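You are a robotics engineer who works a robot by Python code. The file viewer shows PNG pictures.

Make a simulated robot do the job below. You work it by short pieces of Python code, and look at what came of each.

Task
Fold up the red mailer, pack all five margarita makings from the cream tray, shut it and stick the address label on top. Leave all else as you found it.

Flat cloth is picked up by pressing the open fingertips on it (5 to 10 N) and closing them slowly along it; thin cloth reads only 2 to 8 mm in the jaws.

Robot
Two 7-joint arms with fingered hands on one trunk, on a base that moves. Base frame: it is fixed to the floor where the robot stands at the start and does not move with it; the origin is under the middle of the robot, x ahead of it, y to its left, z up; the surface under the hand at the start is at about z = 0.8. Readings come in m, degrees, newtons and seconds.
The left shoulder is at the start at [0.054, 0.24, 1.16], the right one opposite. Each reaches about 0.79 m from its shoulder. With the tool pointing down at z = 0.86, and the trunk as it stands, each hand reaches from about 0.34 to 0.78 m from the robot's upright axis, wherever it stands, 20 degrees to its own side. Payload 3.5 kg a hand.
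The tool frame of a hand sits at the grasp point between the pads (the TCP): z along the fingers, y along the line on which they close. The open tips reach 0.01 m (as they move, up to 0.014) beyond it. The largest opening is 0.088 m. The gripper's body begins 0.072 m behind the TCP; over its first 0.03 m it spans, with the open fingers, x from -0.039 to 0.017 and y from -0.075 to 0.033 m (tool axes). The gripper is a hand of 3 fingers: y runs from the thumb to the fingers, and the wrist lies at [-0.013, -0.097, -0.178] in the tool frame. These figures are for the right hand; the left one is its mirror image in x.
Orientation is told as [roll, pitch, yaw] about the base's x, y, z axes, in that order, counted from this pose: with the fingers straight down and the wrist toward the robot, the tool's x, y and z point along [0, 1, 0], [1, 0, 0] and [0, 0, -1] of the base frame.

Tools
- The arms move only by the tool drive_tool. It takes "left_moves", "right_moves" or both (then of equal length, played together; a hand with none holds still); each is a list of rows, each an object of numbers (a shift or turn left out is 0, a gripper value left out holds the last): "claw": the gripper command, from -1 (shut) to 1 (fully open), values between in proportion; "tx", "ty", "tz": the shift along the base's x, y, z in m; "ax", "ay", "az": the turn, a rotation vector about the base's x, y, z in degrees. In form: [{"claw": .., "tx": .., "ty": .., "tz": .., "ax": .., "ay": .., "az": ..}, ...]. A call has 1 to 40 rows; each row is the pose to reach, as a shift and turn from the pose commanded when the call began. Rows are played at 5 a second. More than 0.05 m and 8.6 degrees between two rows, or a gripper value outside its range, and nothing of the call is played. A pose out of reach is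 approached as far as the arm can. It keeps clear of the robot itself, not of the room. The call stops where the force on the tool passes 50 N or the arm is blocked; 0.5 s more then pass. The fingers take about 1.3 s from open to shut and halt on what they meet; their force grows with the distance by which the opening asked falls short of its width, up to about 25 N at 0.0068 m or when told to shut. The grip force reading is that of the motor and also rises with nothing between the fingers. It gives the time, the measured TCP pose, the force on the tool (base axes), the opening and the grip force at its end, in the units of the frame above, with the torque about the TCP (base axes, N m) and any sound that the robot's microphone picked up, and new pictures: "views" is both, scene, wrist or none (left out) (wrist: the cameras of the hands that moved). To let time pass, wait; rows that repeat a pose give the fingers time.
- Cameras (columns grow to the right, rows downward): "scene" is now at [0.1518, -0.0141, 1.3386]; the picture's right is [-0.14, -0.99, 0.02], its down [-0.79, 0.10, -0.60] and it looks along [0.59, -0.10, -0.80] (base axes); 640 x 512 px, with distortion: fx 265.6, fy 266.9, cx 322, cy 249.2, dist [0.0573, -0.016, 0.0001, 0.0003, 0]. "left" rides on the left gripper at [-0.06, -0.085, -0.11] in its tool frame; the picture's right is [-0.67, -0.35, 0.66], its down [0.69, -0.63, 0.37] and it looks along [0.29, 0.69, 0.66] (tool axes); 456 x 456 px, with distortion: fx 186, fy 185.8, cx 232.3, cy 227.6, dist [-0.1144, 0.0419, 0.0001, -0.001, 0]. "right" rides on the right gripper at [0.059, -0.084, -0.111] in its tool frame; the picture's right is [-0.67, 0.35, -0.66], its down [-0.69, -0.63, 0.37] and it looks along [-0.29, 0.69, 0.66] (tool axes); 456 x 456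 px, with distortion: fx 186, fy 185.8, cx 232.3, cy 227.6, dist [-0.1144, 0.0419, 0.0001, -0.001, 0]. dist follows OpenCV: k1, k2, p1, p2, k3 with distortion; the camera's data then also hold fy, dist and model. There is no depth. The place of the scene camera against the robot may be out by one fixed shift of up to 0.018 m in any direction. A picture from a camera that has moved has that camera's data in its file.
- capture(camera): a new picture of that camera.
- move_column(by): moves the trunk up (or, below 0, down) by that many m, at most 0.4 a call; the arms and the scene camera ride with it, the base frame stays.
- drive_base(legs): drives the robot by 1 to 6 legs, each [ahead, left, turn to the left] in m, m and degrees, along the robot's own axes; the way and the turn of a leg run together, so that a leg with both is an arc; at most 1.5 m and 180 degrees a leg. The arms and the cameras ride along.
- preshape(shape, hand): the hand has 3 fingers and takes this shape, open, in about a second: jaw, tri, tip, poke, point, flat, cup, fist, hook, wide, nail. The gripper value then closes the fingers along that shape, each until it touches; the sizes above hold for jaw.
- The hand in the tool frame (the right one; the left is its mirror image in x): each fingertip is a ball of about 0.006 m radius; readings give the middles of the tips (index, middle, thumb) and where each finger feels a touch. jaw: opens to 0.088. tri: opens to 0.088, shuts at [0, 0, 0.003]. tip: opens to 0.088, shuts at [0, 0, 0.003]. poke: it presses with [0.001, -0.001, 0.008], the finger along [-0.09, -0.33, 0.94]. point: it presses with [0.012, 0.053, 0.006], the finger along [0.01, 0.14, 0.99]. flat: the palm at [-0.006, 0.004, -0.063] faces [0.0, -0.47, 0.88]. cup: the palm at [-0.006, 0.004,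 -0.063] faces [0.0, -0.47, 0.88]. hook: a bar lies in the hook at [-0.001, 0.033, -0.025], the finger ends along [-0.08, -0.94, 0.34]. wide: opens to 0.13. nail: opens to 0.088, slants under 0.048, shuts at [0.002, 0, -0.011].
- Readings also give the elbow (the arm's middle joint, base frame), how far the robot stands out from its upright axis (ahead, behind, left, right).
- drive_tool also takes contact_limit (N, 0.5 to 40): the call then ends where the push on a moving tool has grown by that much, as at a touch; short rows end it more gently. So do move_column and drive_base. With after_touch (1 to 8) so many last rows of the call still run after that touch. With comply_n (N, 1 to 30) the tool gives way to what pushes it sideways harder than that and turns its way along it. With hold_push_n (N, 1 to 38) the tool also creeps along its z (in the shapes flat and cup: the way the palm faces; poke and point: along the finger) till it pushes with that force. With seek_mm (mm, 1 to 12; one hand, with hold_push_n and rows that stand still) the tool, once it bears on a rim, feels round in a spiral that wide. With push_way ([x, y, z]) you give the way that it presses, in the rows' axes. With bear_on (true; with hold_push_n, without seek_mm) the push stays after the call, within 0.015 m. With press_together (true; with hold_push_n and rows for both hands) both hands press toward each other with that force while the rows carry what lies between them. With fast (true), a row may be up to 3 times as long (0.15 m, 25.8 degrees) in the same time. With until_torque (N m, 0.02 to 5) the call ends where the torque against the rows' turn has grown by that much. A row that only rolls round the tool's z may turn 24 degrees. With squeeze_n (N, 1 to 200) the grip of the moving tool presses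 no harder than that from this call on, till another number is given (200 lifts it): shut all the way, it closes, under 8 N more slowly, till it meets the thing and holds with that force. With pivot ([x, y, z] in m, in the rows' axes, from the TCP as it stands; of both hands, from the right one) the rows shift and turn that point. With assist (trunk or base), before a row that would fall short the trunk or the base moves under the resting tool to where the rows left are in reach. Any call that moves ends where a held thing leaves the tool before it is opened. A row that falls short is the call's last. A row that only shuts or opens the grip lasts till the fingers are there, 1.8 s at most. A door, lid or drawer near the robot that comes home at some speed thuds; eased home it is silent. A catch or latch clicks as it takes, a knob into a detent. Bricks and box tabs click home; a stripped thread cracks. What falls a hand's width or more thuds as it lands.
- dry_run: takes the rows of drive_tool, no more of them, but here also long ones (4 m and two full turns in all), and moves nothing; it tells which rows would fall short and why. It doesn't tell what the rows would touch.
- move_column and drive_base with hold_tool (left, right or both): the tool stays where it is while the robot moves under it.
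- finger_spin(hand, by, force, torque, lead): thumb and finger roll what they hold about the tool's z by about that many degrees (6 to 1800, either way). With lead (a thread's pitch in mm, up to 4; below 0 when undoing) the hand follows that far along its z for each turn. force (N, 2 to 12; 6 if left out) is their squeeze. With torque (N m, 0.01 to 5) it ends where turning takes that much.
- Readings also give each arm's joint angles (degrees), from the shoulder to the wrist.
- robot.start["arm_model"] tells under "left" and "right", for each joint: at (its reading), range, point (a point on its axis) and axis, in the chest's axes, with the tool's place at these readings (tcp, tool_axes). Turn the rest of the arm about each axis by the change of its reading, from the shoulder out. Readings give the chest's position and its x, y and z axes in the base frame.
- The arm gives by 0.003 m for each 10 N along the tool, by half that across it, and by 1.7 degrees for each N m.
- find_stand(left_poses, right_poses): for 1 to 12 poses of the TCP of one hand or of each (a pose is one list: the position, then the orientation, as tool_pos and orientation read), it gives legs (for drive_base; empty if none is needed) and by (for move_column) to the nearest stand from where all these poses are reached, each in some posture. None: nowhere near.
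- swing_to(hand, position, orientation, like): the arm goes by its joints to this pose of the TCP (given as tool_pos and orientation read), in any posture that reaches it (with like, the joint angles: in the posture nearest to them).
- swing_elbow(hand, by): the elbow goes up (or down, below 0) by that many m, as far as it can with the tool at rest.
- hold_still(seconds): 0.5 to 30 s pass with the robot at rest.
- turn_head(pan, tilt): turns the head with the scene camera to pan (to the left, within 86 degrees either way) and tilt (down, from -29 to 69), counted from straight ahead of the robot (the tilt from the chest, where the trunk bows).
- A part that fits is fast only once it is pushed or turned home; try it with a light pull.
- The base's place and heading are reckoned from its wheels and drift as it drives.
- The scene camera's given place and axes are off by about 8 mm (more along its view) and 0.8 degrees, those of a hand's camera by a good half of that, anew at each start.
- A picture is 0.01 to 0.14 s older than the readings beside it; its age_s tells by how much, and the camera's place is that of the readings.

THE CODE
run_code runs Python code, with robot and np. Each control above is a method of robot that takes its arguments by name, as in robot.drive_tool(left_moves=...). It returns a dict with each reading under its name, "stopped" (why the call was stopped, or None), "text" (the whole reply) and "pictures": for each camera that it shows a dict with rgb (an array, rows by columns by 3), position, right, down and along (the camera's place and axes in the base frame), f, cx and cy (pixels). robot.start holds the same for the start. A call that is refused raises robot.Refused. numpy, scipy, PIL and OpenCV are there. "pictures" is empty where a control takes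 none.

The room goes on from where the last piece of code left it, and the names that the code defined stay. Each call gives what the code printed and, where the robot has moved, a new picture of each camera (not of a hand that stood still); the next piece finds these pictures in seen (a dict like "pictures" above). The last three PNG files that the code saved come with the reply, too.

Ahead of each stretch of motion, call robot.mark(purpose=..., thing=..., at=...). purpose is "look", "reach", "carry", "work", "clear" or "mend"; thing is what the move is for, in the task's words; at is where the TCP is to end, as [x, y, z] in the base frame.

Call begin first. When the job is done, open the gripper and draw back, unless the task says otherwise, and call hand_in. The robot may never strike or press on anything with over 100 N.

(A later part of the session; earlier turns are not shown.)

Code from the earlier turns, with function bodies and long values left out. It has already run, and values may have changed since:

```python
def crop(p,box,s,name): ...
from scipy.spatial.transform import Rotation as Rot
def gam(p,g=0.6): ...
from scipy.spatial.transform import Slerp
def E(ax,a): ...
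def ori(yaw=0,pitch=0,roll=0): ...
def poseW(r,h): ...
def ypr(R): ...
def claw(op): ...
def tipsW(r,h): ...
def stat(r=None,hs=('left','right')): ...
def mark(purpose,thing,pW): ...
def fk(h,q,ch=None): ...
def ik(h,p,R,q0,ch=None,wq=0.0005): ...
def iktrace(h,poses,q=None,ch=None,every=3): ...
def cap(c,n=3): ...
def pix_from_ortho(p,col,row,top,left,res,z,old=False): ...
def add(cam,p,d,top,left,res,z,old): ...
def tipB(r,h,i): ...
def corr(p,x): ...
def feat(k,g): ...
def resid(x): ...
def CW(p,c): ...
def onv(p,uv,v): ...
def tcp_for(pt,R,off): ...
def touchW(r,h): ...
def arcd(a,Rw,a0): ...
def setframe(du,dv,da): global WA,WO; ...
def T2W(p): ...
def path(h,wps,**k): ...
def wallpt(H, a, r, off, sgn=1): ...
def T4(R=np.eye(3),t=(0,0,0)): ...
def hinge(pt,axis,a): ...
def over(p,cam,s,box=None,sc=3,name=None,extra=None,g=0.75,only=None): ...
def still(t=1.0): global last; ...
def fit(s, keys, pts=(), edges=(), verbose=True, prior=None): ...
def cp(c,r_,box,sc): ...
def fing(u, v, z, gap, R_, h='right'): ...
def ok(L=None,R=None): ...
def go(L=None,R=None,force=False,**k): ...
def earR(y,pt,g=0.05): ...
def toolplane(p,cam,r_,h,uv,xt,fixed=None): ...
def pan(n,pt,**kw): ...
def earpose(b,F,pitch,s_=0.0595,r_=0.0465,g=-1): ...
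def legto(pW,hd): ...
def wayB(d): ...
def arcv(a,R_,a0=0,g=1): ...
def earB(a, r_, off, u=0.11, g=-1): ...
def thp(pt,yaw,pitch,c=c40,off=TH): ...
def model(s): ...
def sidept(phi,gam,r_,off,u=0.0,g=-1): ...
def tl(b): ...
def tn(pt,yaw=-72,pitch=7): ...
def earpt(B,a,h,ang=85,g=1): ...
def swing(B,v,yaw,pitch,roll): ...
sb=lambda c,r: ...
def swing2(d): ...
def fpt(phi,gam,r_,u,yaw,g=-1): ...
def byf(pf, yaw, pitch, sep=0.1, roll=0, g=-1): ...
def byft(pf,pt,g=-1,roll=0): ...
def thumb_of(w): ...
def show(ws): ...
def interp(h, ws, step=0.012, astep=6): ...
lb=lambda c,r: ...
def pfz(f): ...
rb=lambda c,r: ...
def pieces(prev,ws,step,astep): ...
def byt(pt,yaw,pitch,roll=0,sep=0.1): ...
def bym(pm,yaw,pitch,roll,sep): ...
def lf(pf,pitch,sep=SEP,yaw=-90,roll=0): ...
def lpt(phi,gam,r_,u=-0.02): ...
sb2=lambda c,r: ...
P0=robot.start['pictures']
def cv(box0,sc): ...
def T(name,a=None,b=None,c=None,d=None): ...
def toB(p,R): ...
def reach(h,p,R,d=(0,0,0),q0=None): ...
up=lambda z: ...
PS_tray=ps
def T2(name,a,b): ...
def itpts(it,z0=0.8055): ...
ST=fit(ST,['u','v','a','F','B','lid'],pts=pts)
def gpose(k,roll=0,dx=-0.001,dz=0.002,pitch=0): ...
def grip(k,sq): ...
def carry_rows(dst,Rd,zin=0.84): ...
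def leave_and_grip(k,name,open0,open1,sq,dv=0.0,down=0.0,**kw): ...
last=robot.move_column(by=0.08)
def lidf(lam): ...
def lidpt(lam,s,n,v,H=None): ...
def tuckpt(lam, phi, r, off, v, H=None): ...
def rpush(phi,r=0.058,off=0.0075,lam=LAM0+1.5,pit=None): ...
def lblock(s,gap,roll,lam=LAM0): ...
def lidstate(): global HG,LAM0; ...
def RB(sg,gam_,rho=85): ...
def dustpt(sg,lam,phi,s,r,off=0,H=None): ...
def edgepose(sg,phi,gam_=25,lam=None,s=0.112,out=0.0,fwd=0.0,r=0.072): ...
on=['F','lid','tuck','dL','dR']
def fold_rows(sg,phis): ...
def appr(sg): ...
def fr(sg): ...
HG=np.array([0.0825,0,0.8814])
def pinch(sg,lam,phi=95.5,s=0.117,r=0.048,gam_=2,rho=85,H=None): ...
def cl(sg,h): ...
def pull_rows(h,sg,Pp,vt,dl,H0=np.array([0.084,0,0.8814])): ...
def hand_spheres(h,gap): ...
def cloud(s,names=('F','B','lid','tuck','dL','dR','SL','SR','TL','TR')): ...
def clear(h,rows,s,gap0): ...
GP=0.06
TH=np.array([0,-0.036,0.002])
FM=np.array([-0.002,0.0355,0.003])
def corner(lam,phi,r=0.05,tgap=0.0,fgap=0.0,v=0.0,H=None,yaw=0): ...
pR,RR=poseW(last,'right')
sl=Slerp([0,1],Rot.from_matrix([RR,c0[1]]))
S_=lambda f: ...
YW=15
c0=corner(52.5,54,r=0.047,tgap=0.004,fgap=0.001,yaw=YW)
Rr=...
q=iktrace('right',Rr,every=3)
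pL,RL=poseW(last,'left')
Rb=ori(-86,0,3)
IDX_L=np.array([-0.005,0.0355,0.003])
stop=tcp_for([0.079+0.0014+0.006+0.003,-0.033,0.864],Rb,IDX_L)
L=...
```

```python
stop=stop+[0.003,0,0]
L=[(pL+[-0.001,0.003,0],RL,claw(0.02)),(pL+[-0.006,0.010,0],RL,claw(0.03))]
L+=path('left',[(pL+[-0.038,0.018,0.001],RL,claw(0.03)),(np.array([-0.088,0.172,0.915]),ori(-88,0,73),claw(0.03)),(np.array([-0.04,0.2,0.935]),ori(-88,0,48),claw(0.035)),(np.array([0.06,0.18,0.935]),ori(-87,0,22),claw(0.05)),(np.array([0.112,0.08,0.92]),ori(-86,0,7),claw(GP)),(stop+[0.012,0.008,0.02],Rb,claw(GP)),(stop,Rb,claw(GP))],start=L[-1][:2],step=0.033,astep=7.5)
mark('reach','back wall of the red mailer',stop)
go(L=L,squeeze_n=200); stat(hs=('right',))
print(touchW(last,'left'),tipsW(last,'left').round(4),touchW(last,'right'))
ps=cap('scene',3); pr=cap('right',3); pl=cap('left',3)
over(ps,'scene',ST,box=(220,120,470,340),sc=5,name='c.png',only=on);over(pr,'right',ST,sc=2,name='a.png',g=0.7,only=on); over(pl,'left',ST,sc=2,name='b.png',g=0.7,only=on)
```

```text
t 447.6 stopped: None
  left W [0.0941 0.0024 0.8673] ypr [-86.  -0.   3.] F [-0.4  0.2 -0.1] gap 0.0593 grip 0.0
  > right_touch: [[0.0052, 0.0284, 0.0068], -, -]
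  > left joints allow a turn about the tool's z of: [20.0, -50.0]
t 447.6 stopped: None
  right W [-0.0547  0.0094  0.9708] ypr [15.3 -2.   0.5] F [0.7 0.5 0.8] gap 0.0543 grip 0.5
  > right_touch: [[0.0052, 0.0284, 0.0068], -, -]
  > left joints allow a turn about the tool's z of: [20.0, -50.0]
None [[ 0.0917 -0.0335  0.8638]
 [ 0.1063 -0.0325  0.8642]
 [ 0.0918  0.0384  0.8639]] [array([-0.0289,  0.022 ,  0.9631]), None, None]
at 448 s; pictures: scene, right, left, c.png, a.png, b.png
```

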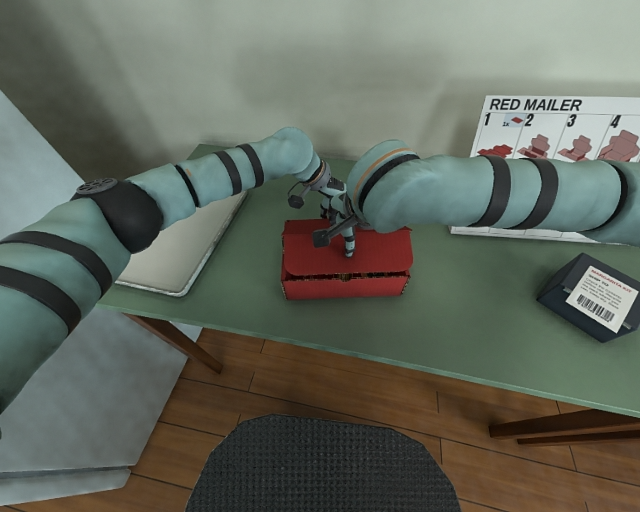

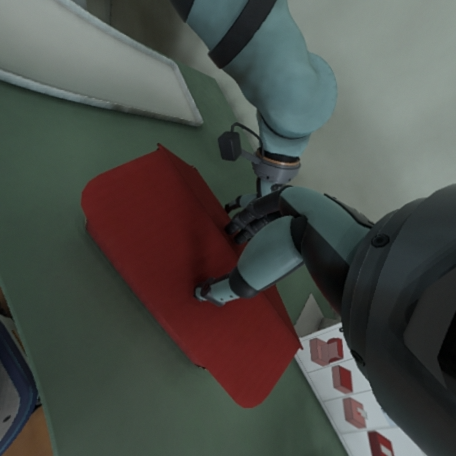

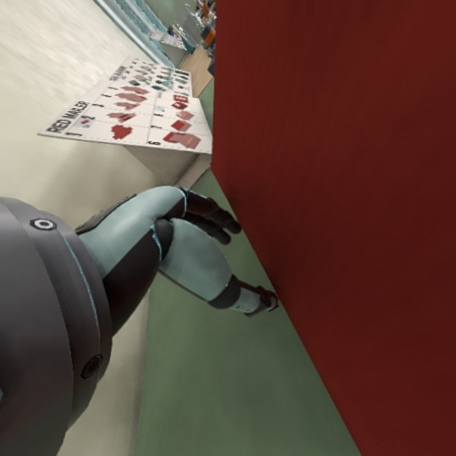

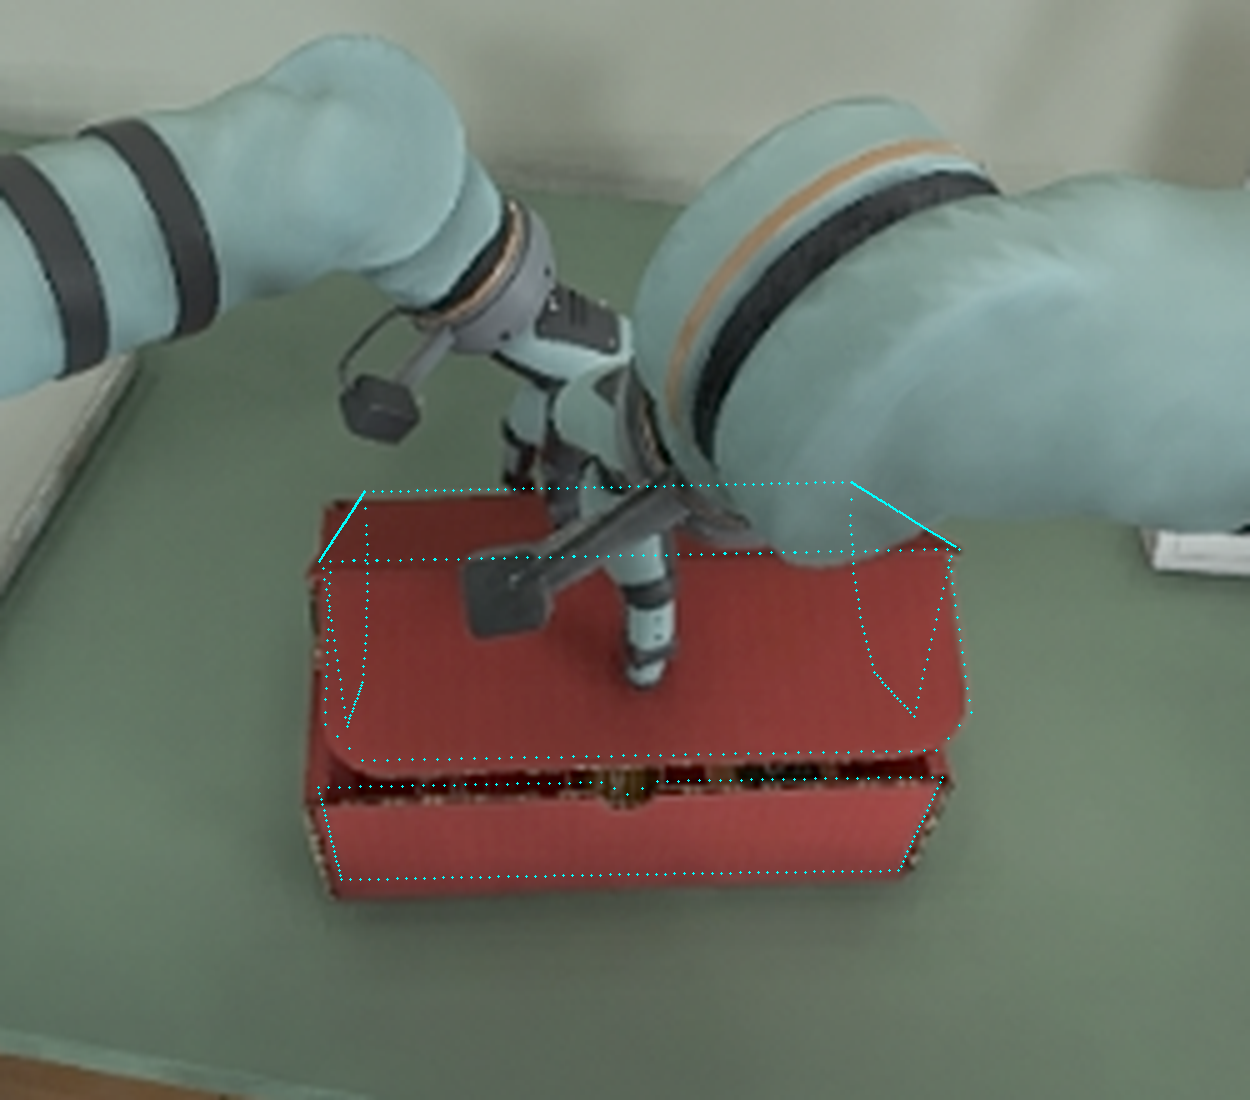

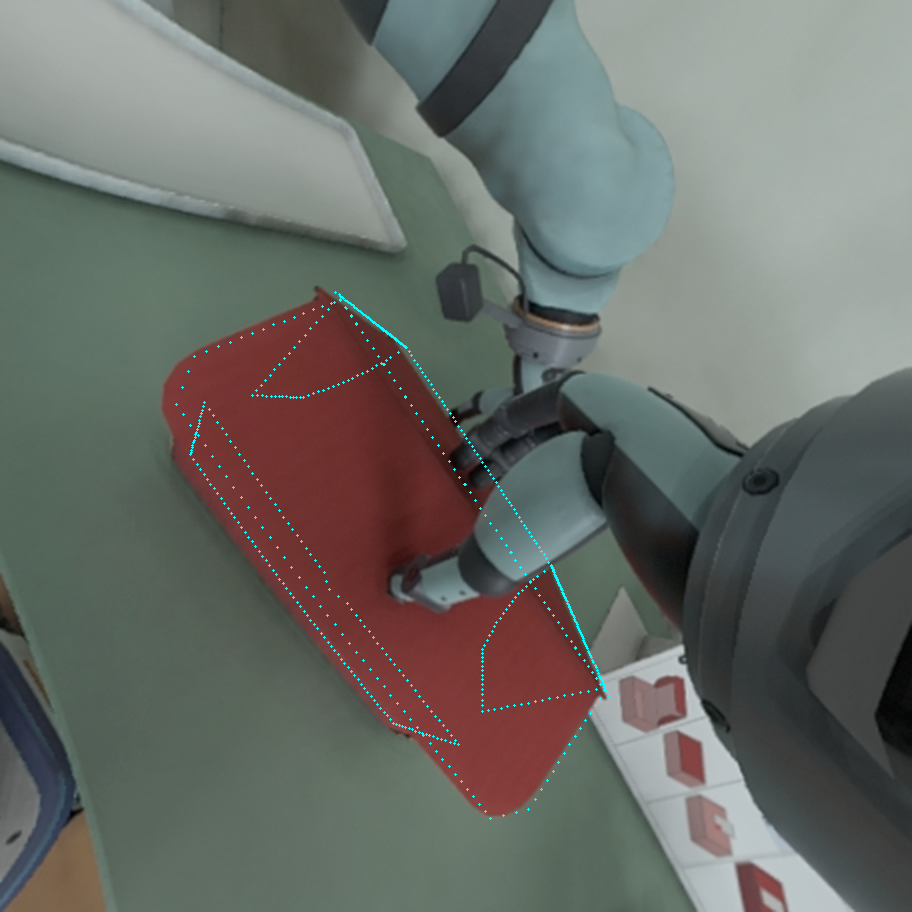

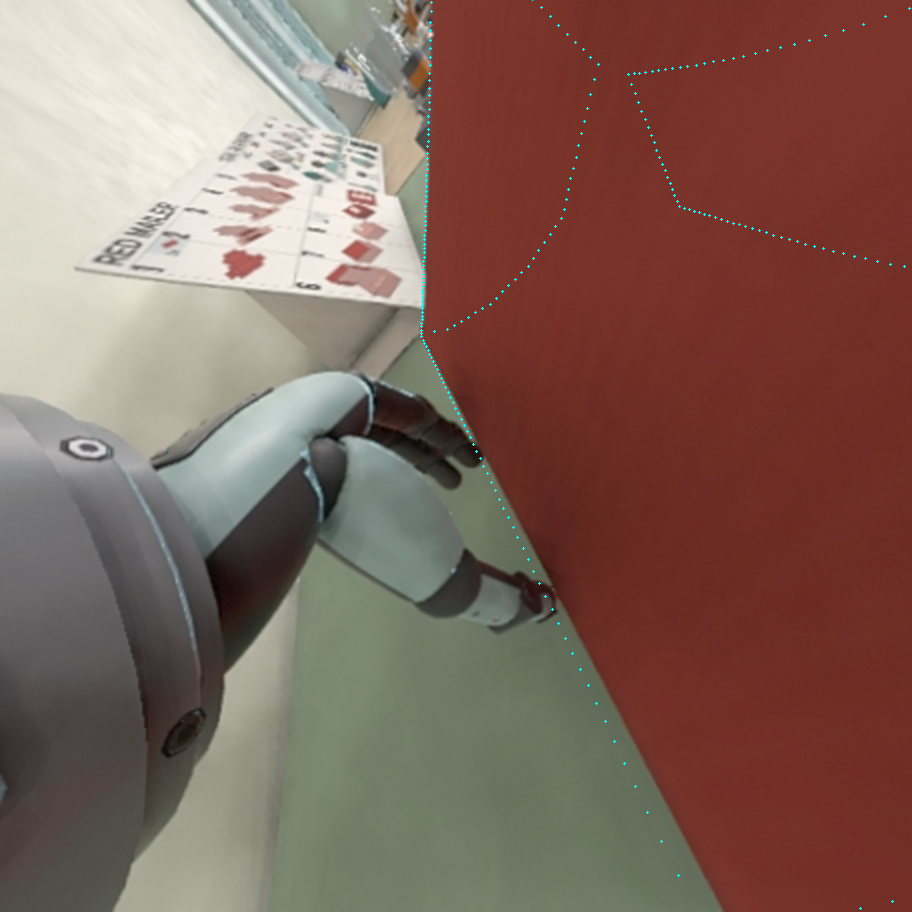

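```python
Cc=cv((220,120),5); Ra=cv((0,0),2)
pts=[(ps,'scene','F',0,Cc(903,877)),(ps,'scene','F',6,Cc(336,894)),(ps,'scene','F',1,Cc(943,781)),(ps,'scene','F',5,Cc(314,802)),(ps,'scene','lid',2,Cc(313,574)),(ps,'scene','lid',1,Cc(956,550)),
     (pr,'right','lid',2,Ra(320,293)),(pr,'right','lid',1,Ra(600,692))]
ed=[(ps,'scene','tuck',2,3,Cc(400,775)),(ps,'scene','tuck',2,3,Cc(900,753)),(pl,'left','lid',0,3,Ra(718,900)),(pl,'left','lid',0,3,Ra(561,596)),(pl,'left','lid',0,3,Ra(450,388))]
S3=fit(ST,['u','v','a','B','lid','tuck'],pts=pts,edges=ed)
```

```text
{'u': -0.0048, 'v': 0.0031, 'a': 1.3701, 'B': 88.4264, 'lid': 54.7036, 'tuck': 50.649} res [-1.2 -0.5  0.3  0.4 -0.5  0.  -0.   0.6 -0.1  0.8 -0.6  0.7 -0.3 -0.5  1.7  1.4 -0.3  0.3  0.2 -1.  -0.6]
at 448 s; pictures: none, as the robot has not moved
```

```python
setframe(S3['u'],S3['v'],S3['a']); ST.update(B=S3['B'],lid=S3['lid'],tuck=S3['tuck']); lidstate()
pL,RL=poseW(last,'left'); print(tipsW(last,'left').round(4), tipsW(last,'right').round(4))
ph=[53,58,65,72,79,86,92,98,103,107,109]
Rr=[corner(np.interp(p,[53,109],[53.5,57]),p,r=0.049,tgap=-np.interp(p,[53,109],[0,0.002]),yaw=YW,H=HG+[np.interp(p,[70,109],[0,0.002]),0,0])[:2] for p in ph]
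tL=pL+[-0.005,0,0]; RL2=ori(-86.5,0,3)
L=[(pL+(tL-pL)*min(1,(i+1)/3),RL2) for i in range(len(ph))]
mark('work','tuck flap of the red mailer',Rr[-1][0])
go(L=L,R=Rr)
print(touchW(last,'left'),touchW(last,'right'),tipsW(last,'right').round(4))
ps=cap('scene',3); pr=cap('right',3); pl=cap('left',3)
S2=dict(ST,B=87,lid=60,tuck=108)
over(ps,'scene',S2,box=(220,120,470,340),sc=5,name='c.png',only=on);over(pr,'right',S2,box=(60,100,360,440),sc=4,name='a.png',g=0.6,only=['F','lid','tuck']); over(pl,'left',S2,sc=2,name='b.png',g=0.7,only=on)
```

```text
frame [0.5561 0.1503 0.    ] 5.325055783238656
hinge [0.0812 0.     0.8815] lam 53.1
[[ 0.0956 -0.0389  0.8638]
 [ 0.1102 -0.0382  0.8642]
 [ 0.0974  0.033   0.8639]] [[-0.0206  0.0197  0.9669]
 [-0.0178  0.0058  0.9666]
 [-0.0833 -0.0012  0.9692]]
t 450.3 stopped: None
  left W [ 0.0923 -0.0048  0.867 ] ypr [-86.7  -0.    3.2] F [ 1.2 -0.6  0.4] gap 0.0593 grip 0.1
  right W [-0.0341  0.0086  0.9361] ypr [14.9 20.3  0.2] F [-3.8 -1.   2.2] gap 0.061 grip 0.1
  > left_touch: [[-0.0113, 0.0391, -0.0139], -, [-0.0066, -0.0399, -0.0135]]
  > right_touch: [-, -, [0.0001, -0.0346, 0.0053]]
  > left joints allow a turn about the tool's z of: [30.0, -60.0]
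  > right joints allow a turn about the tool's z of: [70.0, -150.0]
[array([ 0.0825, -0.0445,  0.8802]), None, array([0.0826, 0.0346, 0.8801])] [None, None, array([-0.0638,  0.0008,  0.9191])] [[-0.0023  0.0225  0.9461]
 [ 0.0014  0.0091  0.9457]
 [-0.0691 -0.0001  0.9202]]
at 450 s; pictures: scene, right, left, c.png, a.png, b.png
```

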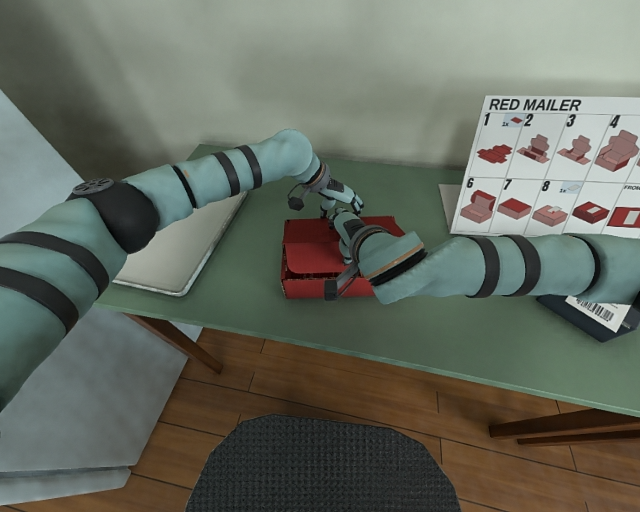

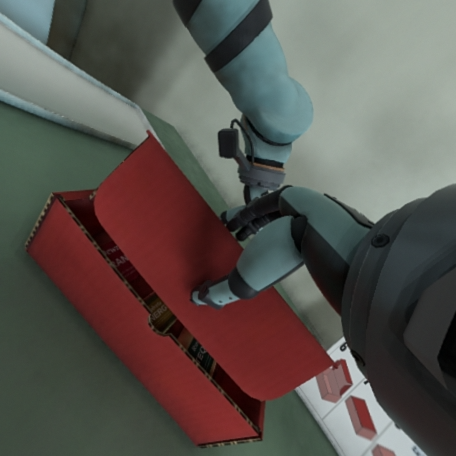

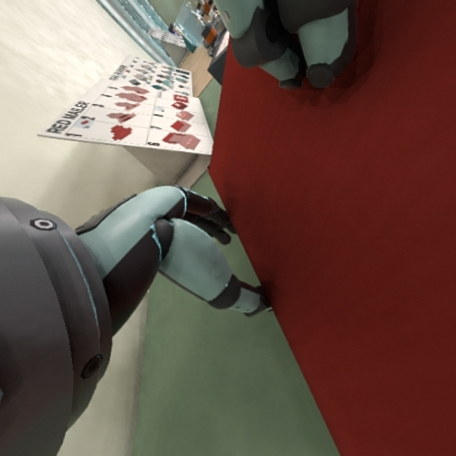

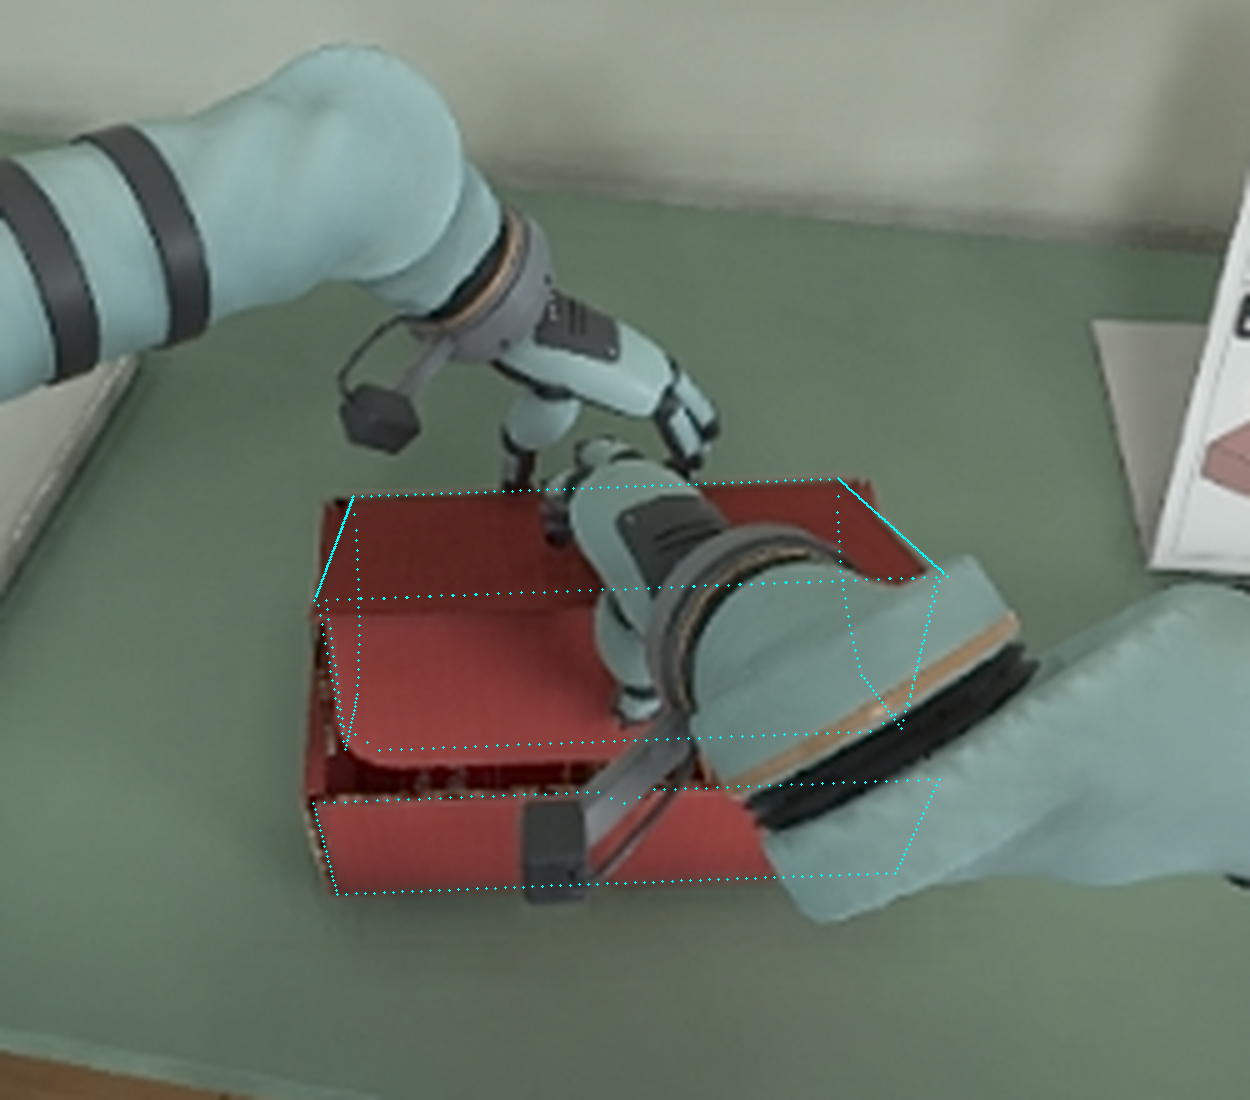

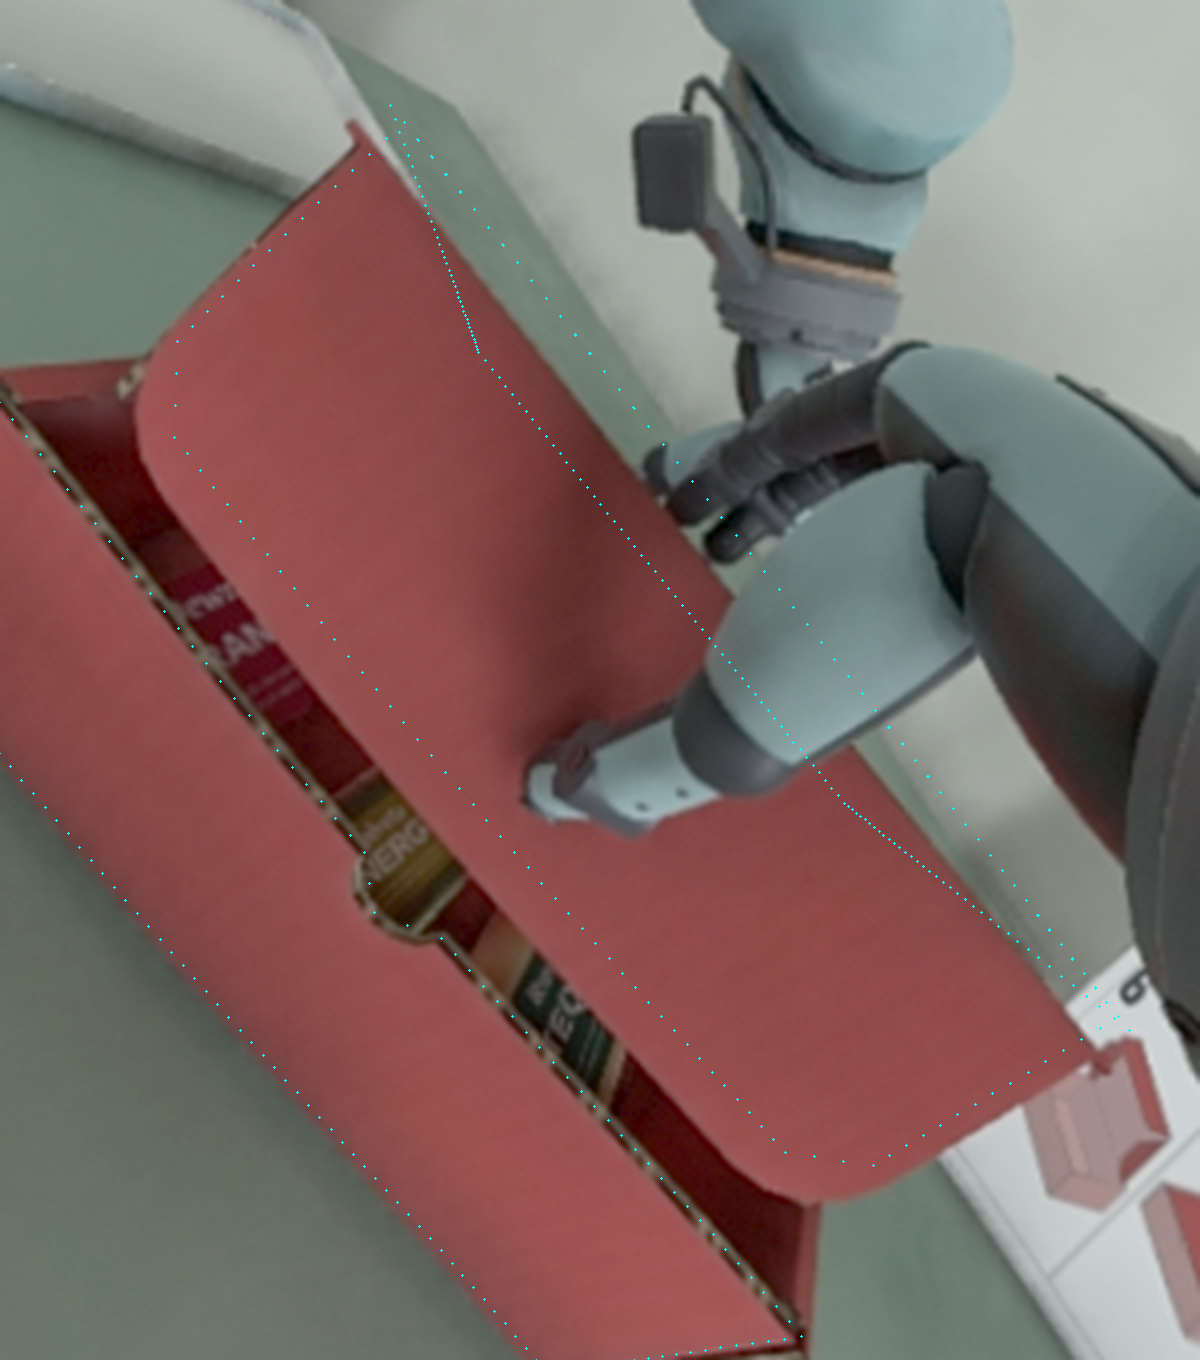

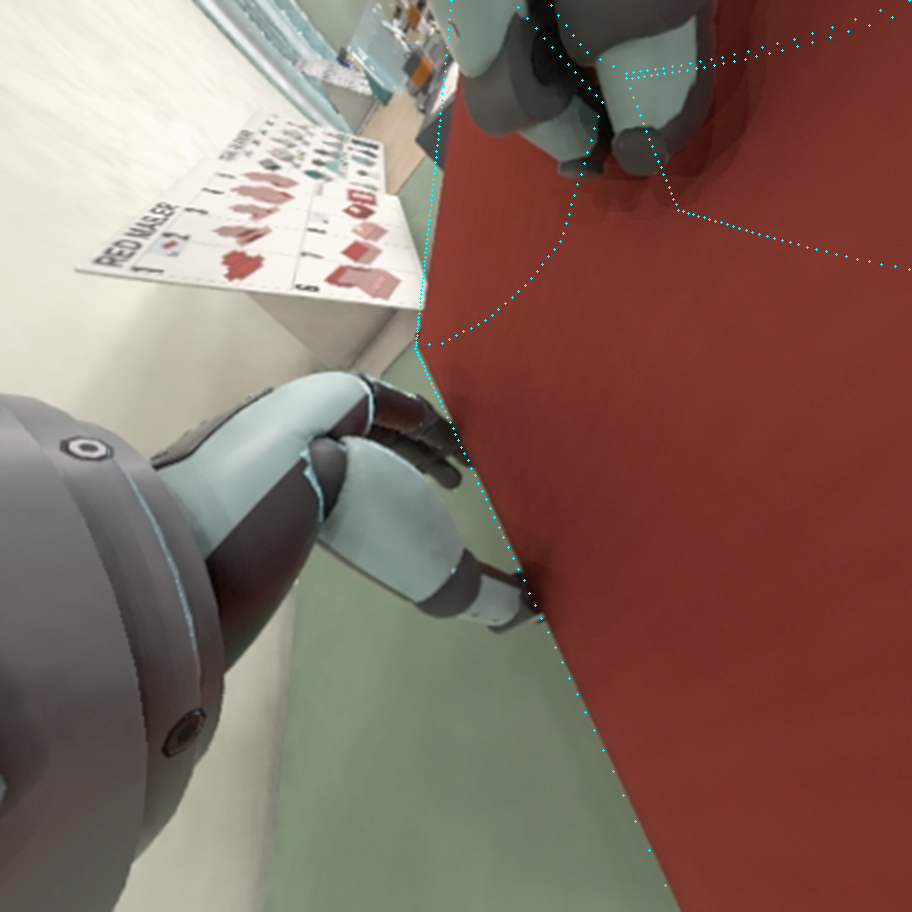

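```python
Cc=cv((220,120),5); Rq=cv((60,100),4)
def tuckfit(S0,pts,ed):
    S=fit(S0,['u','v','a','B','lid','tuck'],pts=pts,edges=ed,prior=dict(B=0.3)); M=model(S)
    print('tip',M['tuck'][2].round(4),M['tuck'][3].round(4),'front top',M['F'][1].round(4),M['F'][5].round(4),'lam',round(S['B']+S['lid']-90,1)); return S
pts=[(ps,'scene','F',6,Cc(336,894)),(ps,'scene','F',5,Cc(314,802)),(ps,'scene','lid',2,Cc(315,614)),(pr,'right','lid',2,Rq(356,128)),(pr,'right','lid',1,Rq(1108,1062)),(pr,'right','F',1,Rq(795,1338)),(pr,'right','F',3,Rq(385,925))]
ed=[(ps,'scene','tuck',2,3,Cc(400,763)),(ps,'scene','tuck',2,3,Cc(600,757)),(pr,'right','tuck',2,3,Rq(202,548)),(pr,'right','tuck',2,3,Rq(465,862)),(pr,'right','tuck',2,3,Rq(690,1125)),
    (pr,'right','F',4,5,Rq(100,530)),(pr,'right','F',1,2,Rq(620,1130)),(pl,'left','lid',0,3,Ra(683,900)),(pl,'left','lid',0,3,Ra(450,412))]
S3=tuckfit(dict(S2,B=88.5),pts,ed)
over(pr,'right',S3,box=(60,100,360,440),sc=4,name='a.png',g=0.6,only=['F','lid','tuck'])
```

```text
{'u': 0.0, 'v': -0.0008, 'a': 0.0559, 'B': 88.0771, 'lid': 61.3734, 'tuck': 104.5173} res [ 0.7  0.2  0.3  0.3  0.7  1.5  0.2 -0.3  0.9  0.6  2.3  0.2 -1.9 -2.3  1.5  1.1 -0.1  0.2 -1.7  0.1  0.4 -0.6 -0.7]
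tip [-0.071  -0.0969  0.8896] [-0.0712  0.0951  0.8896] front top [-0.0789 -0.1239  0.8805] [-0.0791  0.1221  0.8805] lam 59.5
at 450 s; pictures: a.png
```

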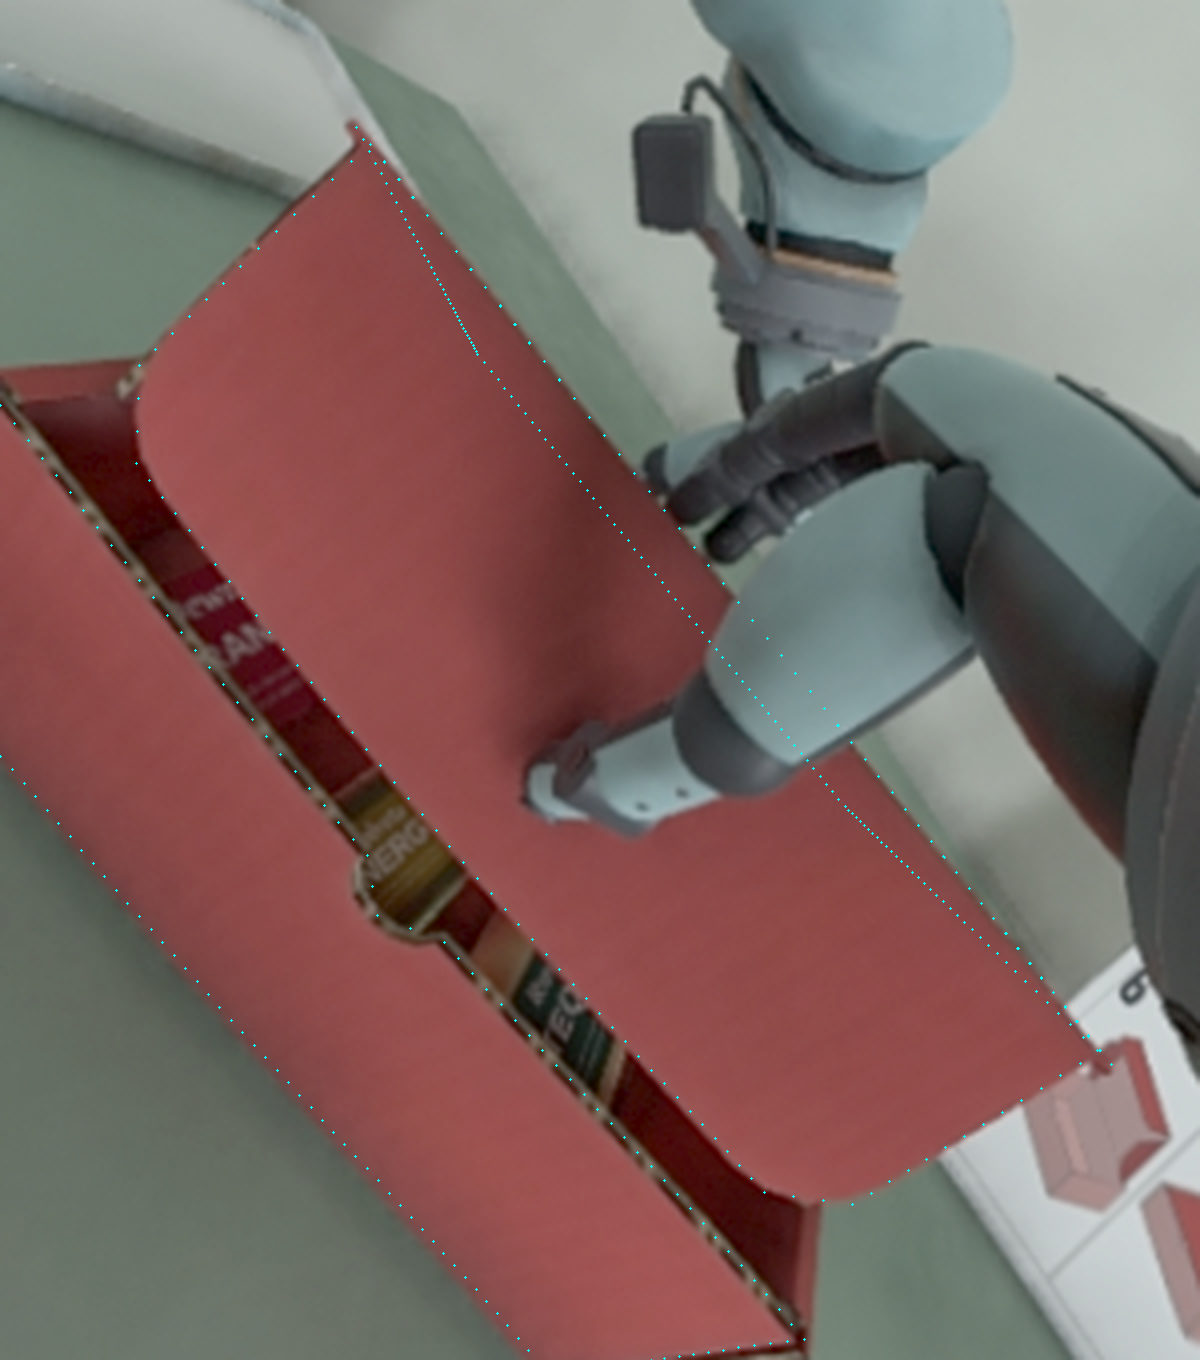

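```python
ST.update(S3); lidstate()
pR,RR=poseW(last,'right'); Rr=[]
for d in (2,4.5,7,9.5,11):
    Q=E('y',-d); Rr.append((HG+Q@(pR-HG),Q@RR))
fin=Rr[-1][0]+Rr[-1][1]@FM; print(fin,Rr[-1][0]+Rr[-1][1]@TH,ypr(Rr[-1][1]))
def lidpress(lam,s,pit,v=0.017):
    R=ori(YW,pit); return (tcp_for(lidpt(lam,s,-0.0075,v),R,FM),R)
for lam,s,pit in ((71,0.104,25),(73.5,0.106,19),(76.5,0.108,14),(80,0.111,9),(83.5,0.114,6),(86.5,0.116,5),(88.5,0.117,5)):
    Rr.append(lidpress(lam,s,pit)); print(lam,(Rr[-1][0]+Rr[-1][1]@TH).round(3))
mark('work','lid of the red mailer',Rr[-1][0])
go(R=Rr); stat(hs=('left',))
print(touchW(last,'left'),touchW(last,'right'),tipsW(last,'right').round(4))
ps=cap('scene',3); pr=cap('right',3); pl=cap('left',3)
S2=dict(ST,lid=89,tuck=90)
over(ps,'scene',S2,box=(220,120,470,340),sc=5,name='c.png',only=['F','lid']);over(pr,'right',None,box=(40,80,360,456),sc=3,name='a.png',g=0.6); over(pl,'left',None,sc=2,name='b.png',g=0.7)
```

```text
hinge [ 0.0817 -0.0007  0.8815] lam 59.5
[-0.0112  0.0155  0.9287] [-0.0711  0.0001  0.8928] [16.2953 30.8987 -3.0725]
71 [-0.078  0.001  0.893]
73.5 [-0.084  0.001  0.896]
76.5 [-0.089  0.     0.898]
80 [-0.095 -0.     0.898]
83.5 [-0.1   -0.     0.895]
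86.5 [-0.103 -0.     0.891]
88.5 [-0.104 -0.     0.887]
t 453.3 stopped: None
  right W [-0.0672  0.0092  0.8891] ypr [14.7  5.3 -0.3] F [ 0.4 -0.5  1.8] gap 0.0611 grip 0.1
  > right_touch: [-, [-0.0075, 0.0363, 0.0101], -]
  > right joints allow a turn about the tool's z of: [40.0, -300.0]
t 453.3 stopped: None
  left W [ 0.0926 -0.0047  0.8668] ypr [-86.7  -0.    3. ] F [-0.3 -0.4  0.6] gap 0.0609 grip 0.1
  > right_touch: [-, [-0.0075, 0.0363, 0.0101], -]
  > right joints allow a turn about the tool's z of: [40.0, -300.0]
None [None, array([-0.0295,  0.0113,  0.8824]), None] [[-0.0329  0.0228  0.8884]
 [-0.0304  0.0098  0.8896]
 [-0.1012  0.0007  0.883 ]]
at 453 s; pictures: scene, right, c.png, a.png, b.png
```

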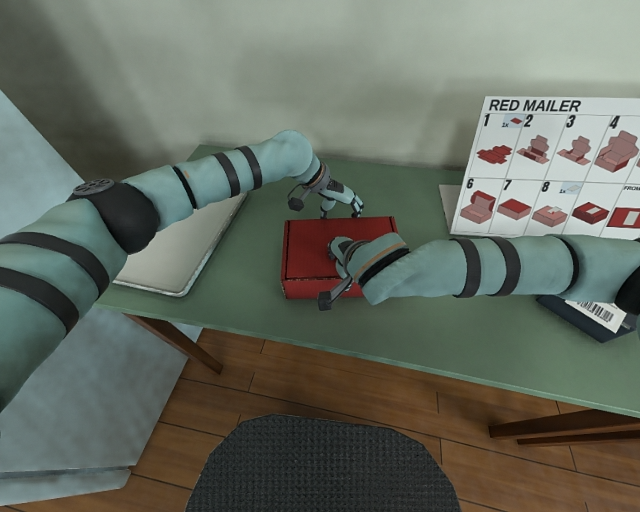

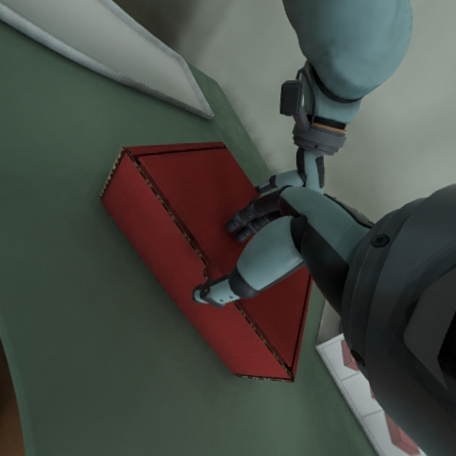

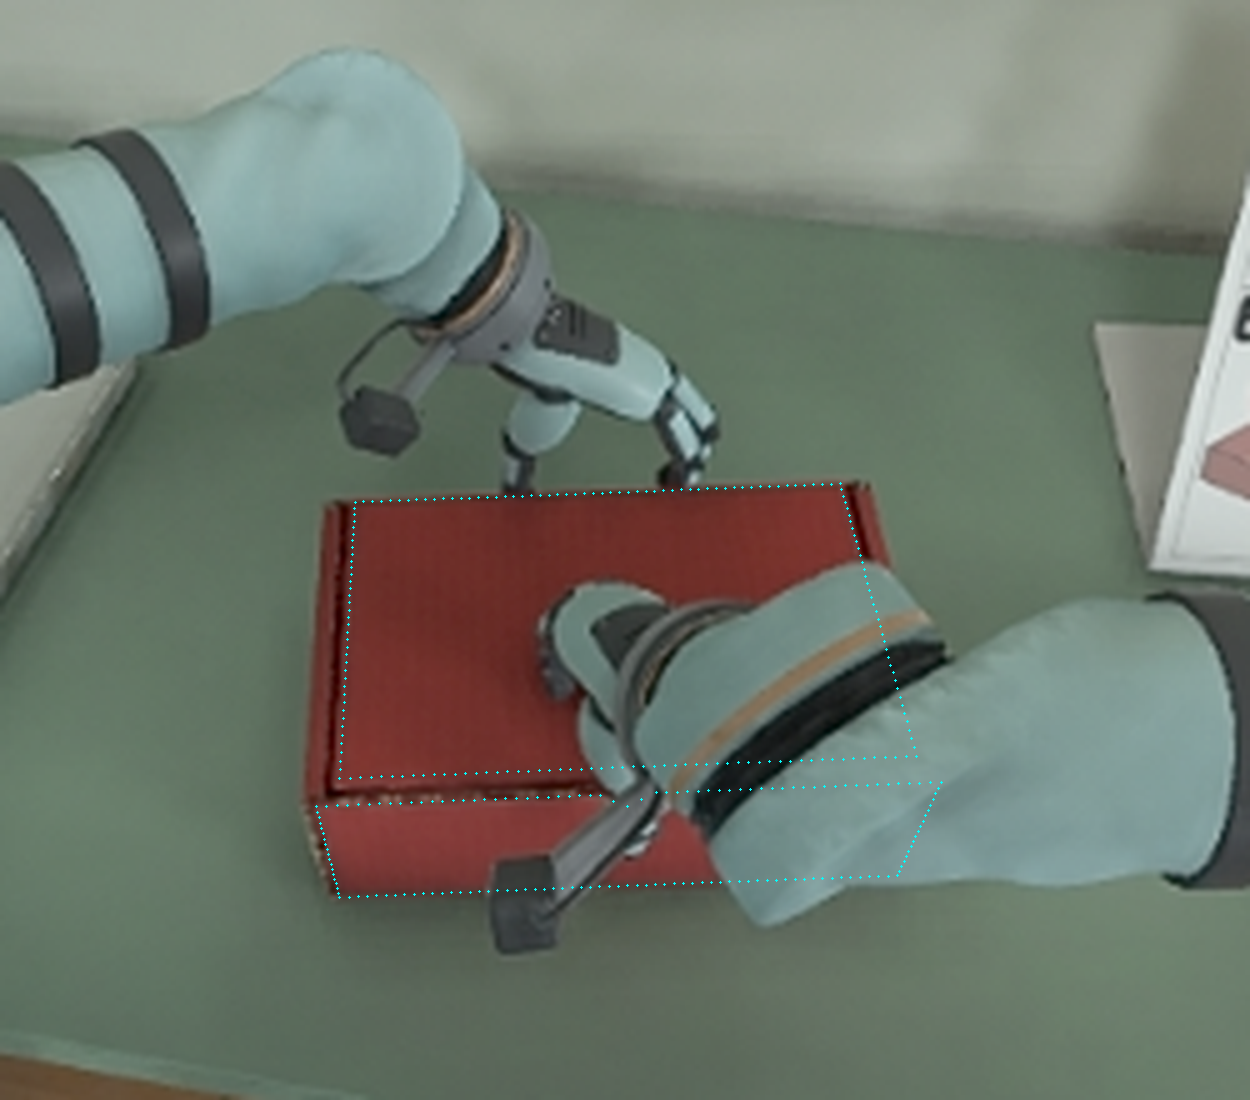

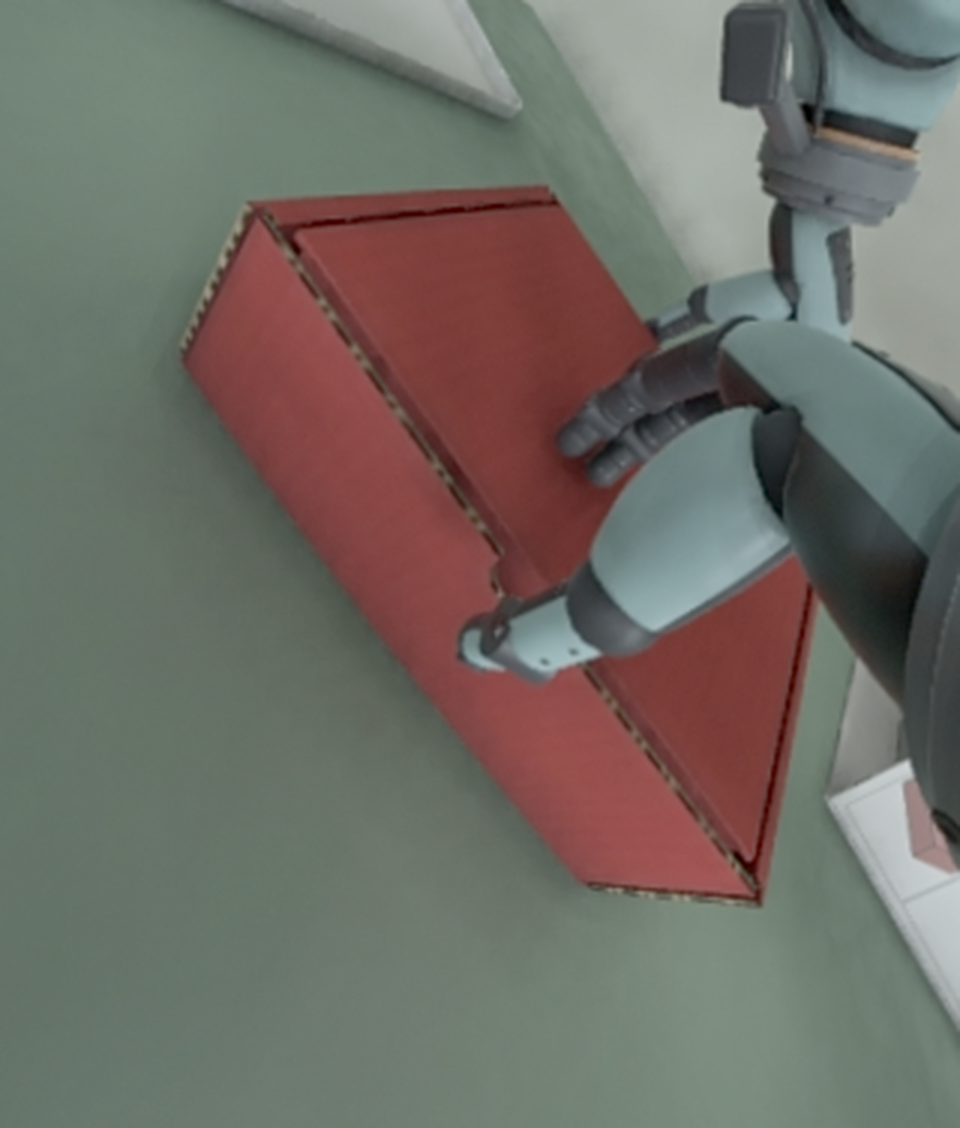

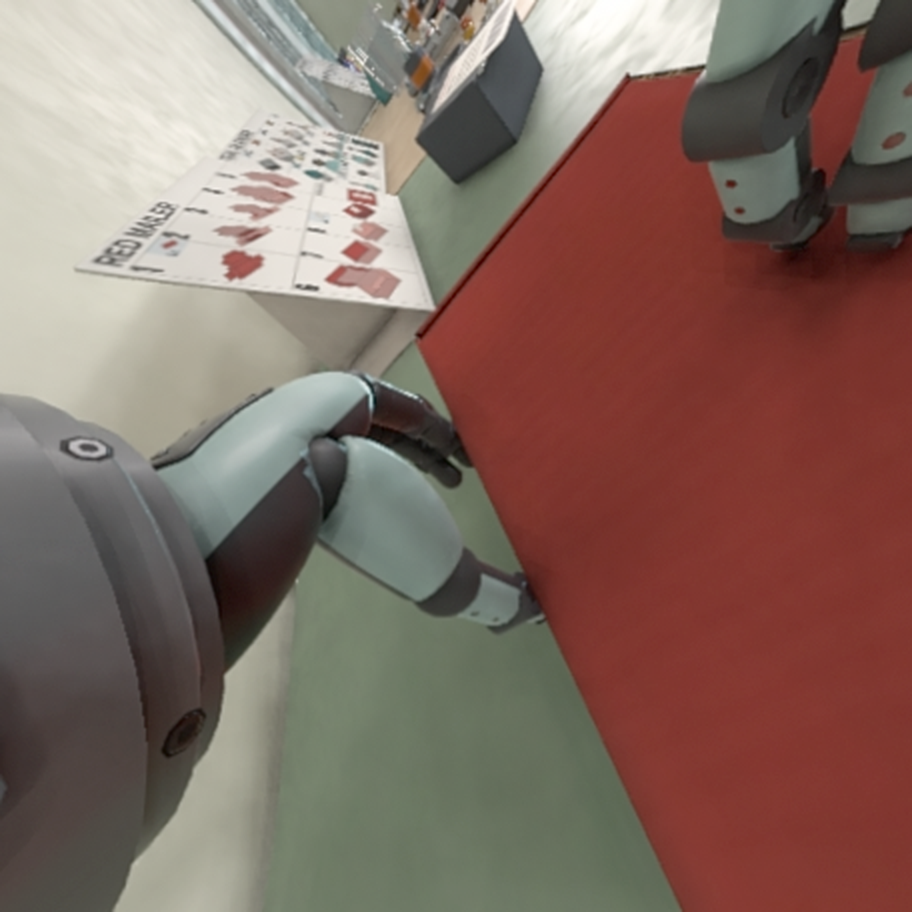

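```python
crop(gam(PS_tray,0.7),(520,235,640,355),10,'a.png'); crop(gam(P0['scene'],0.7),(380,120,640,380),5,'b.png'); crop(gam(P0['right'],0.7),(0,0,456,456),3,'c.png')
```

```text
at 453 s; pictures: a.png, b.png, c.png
```

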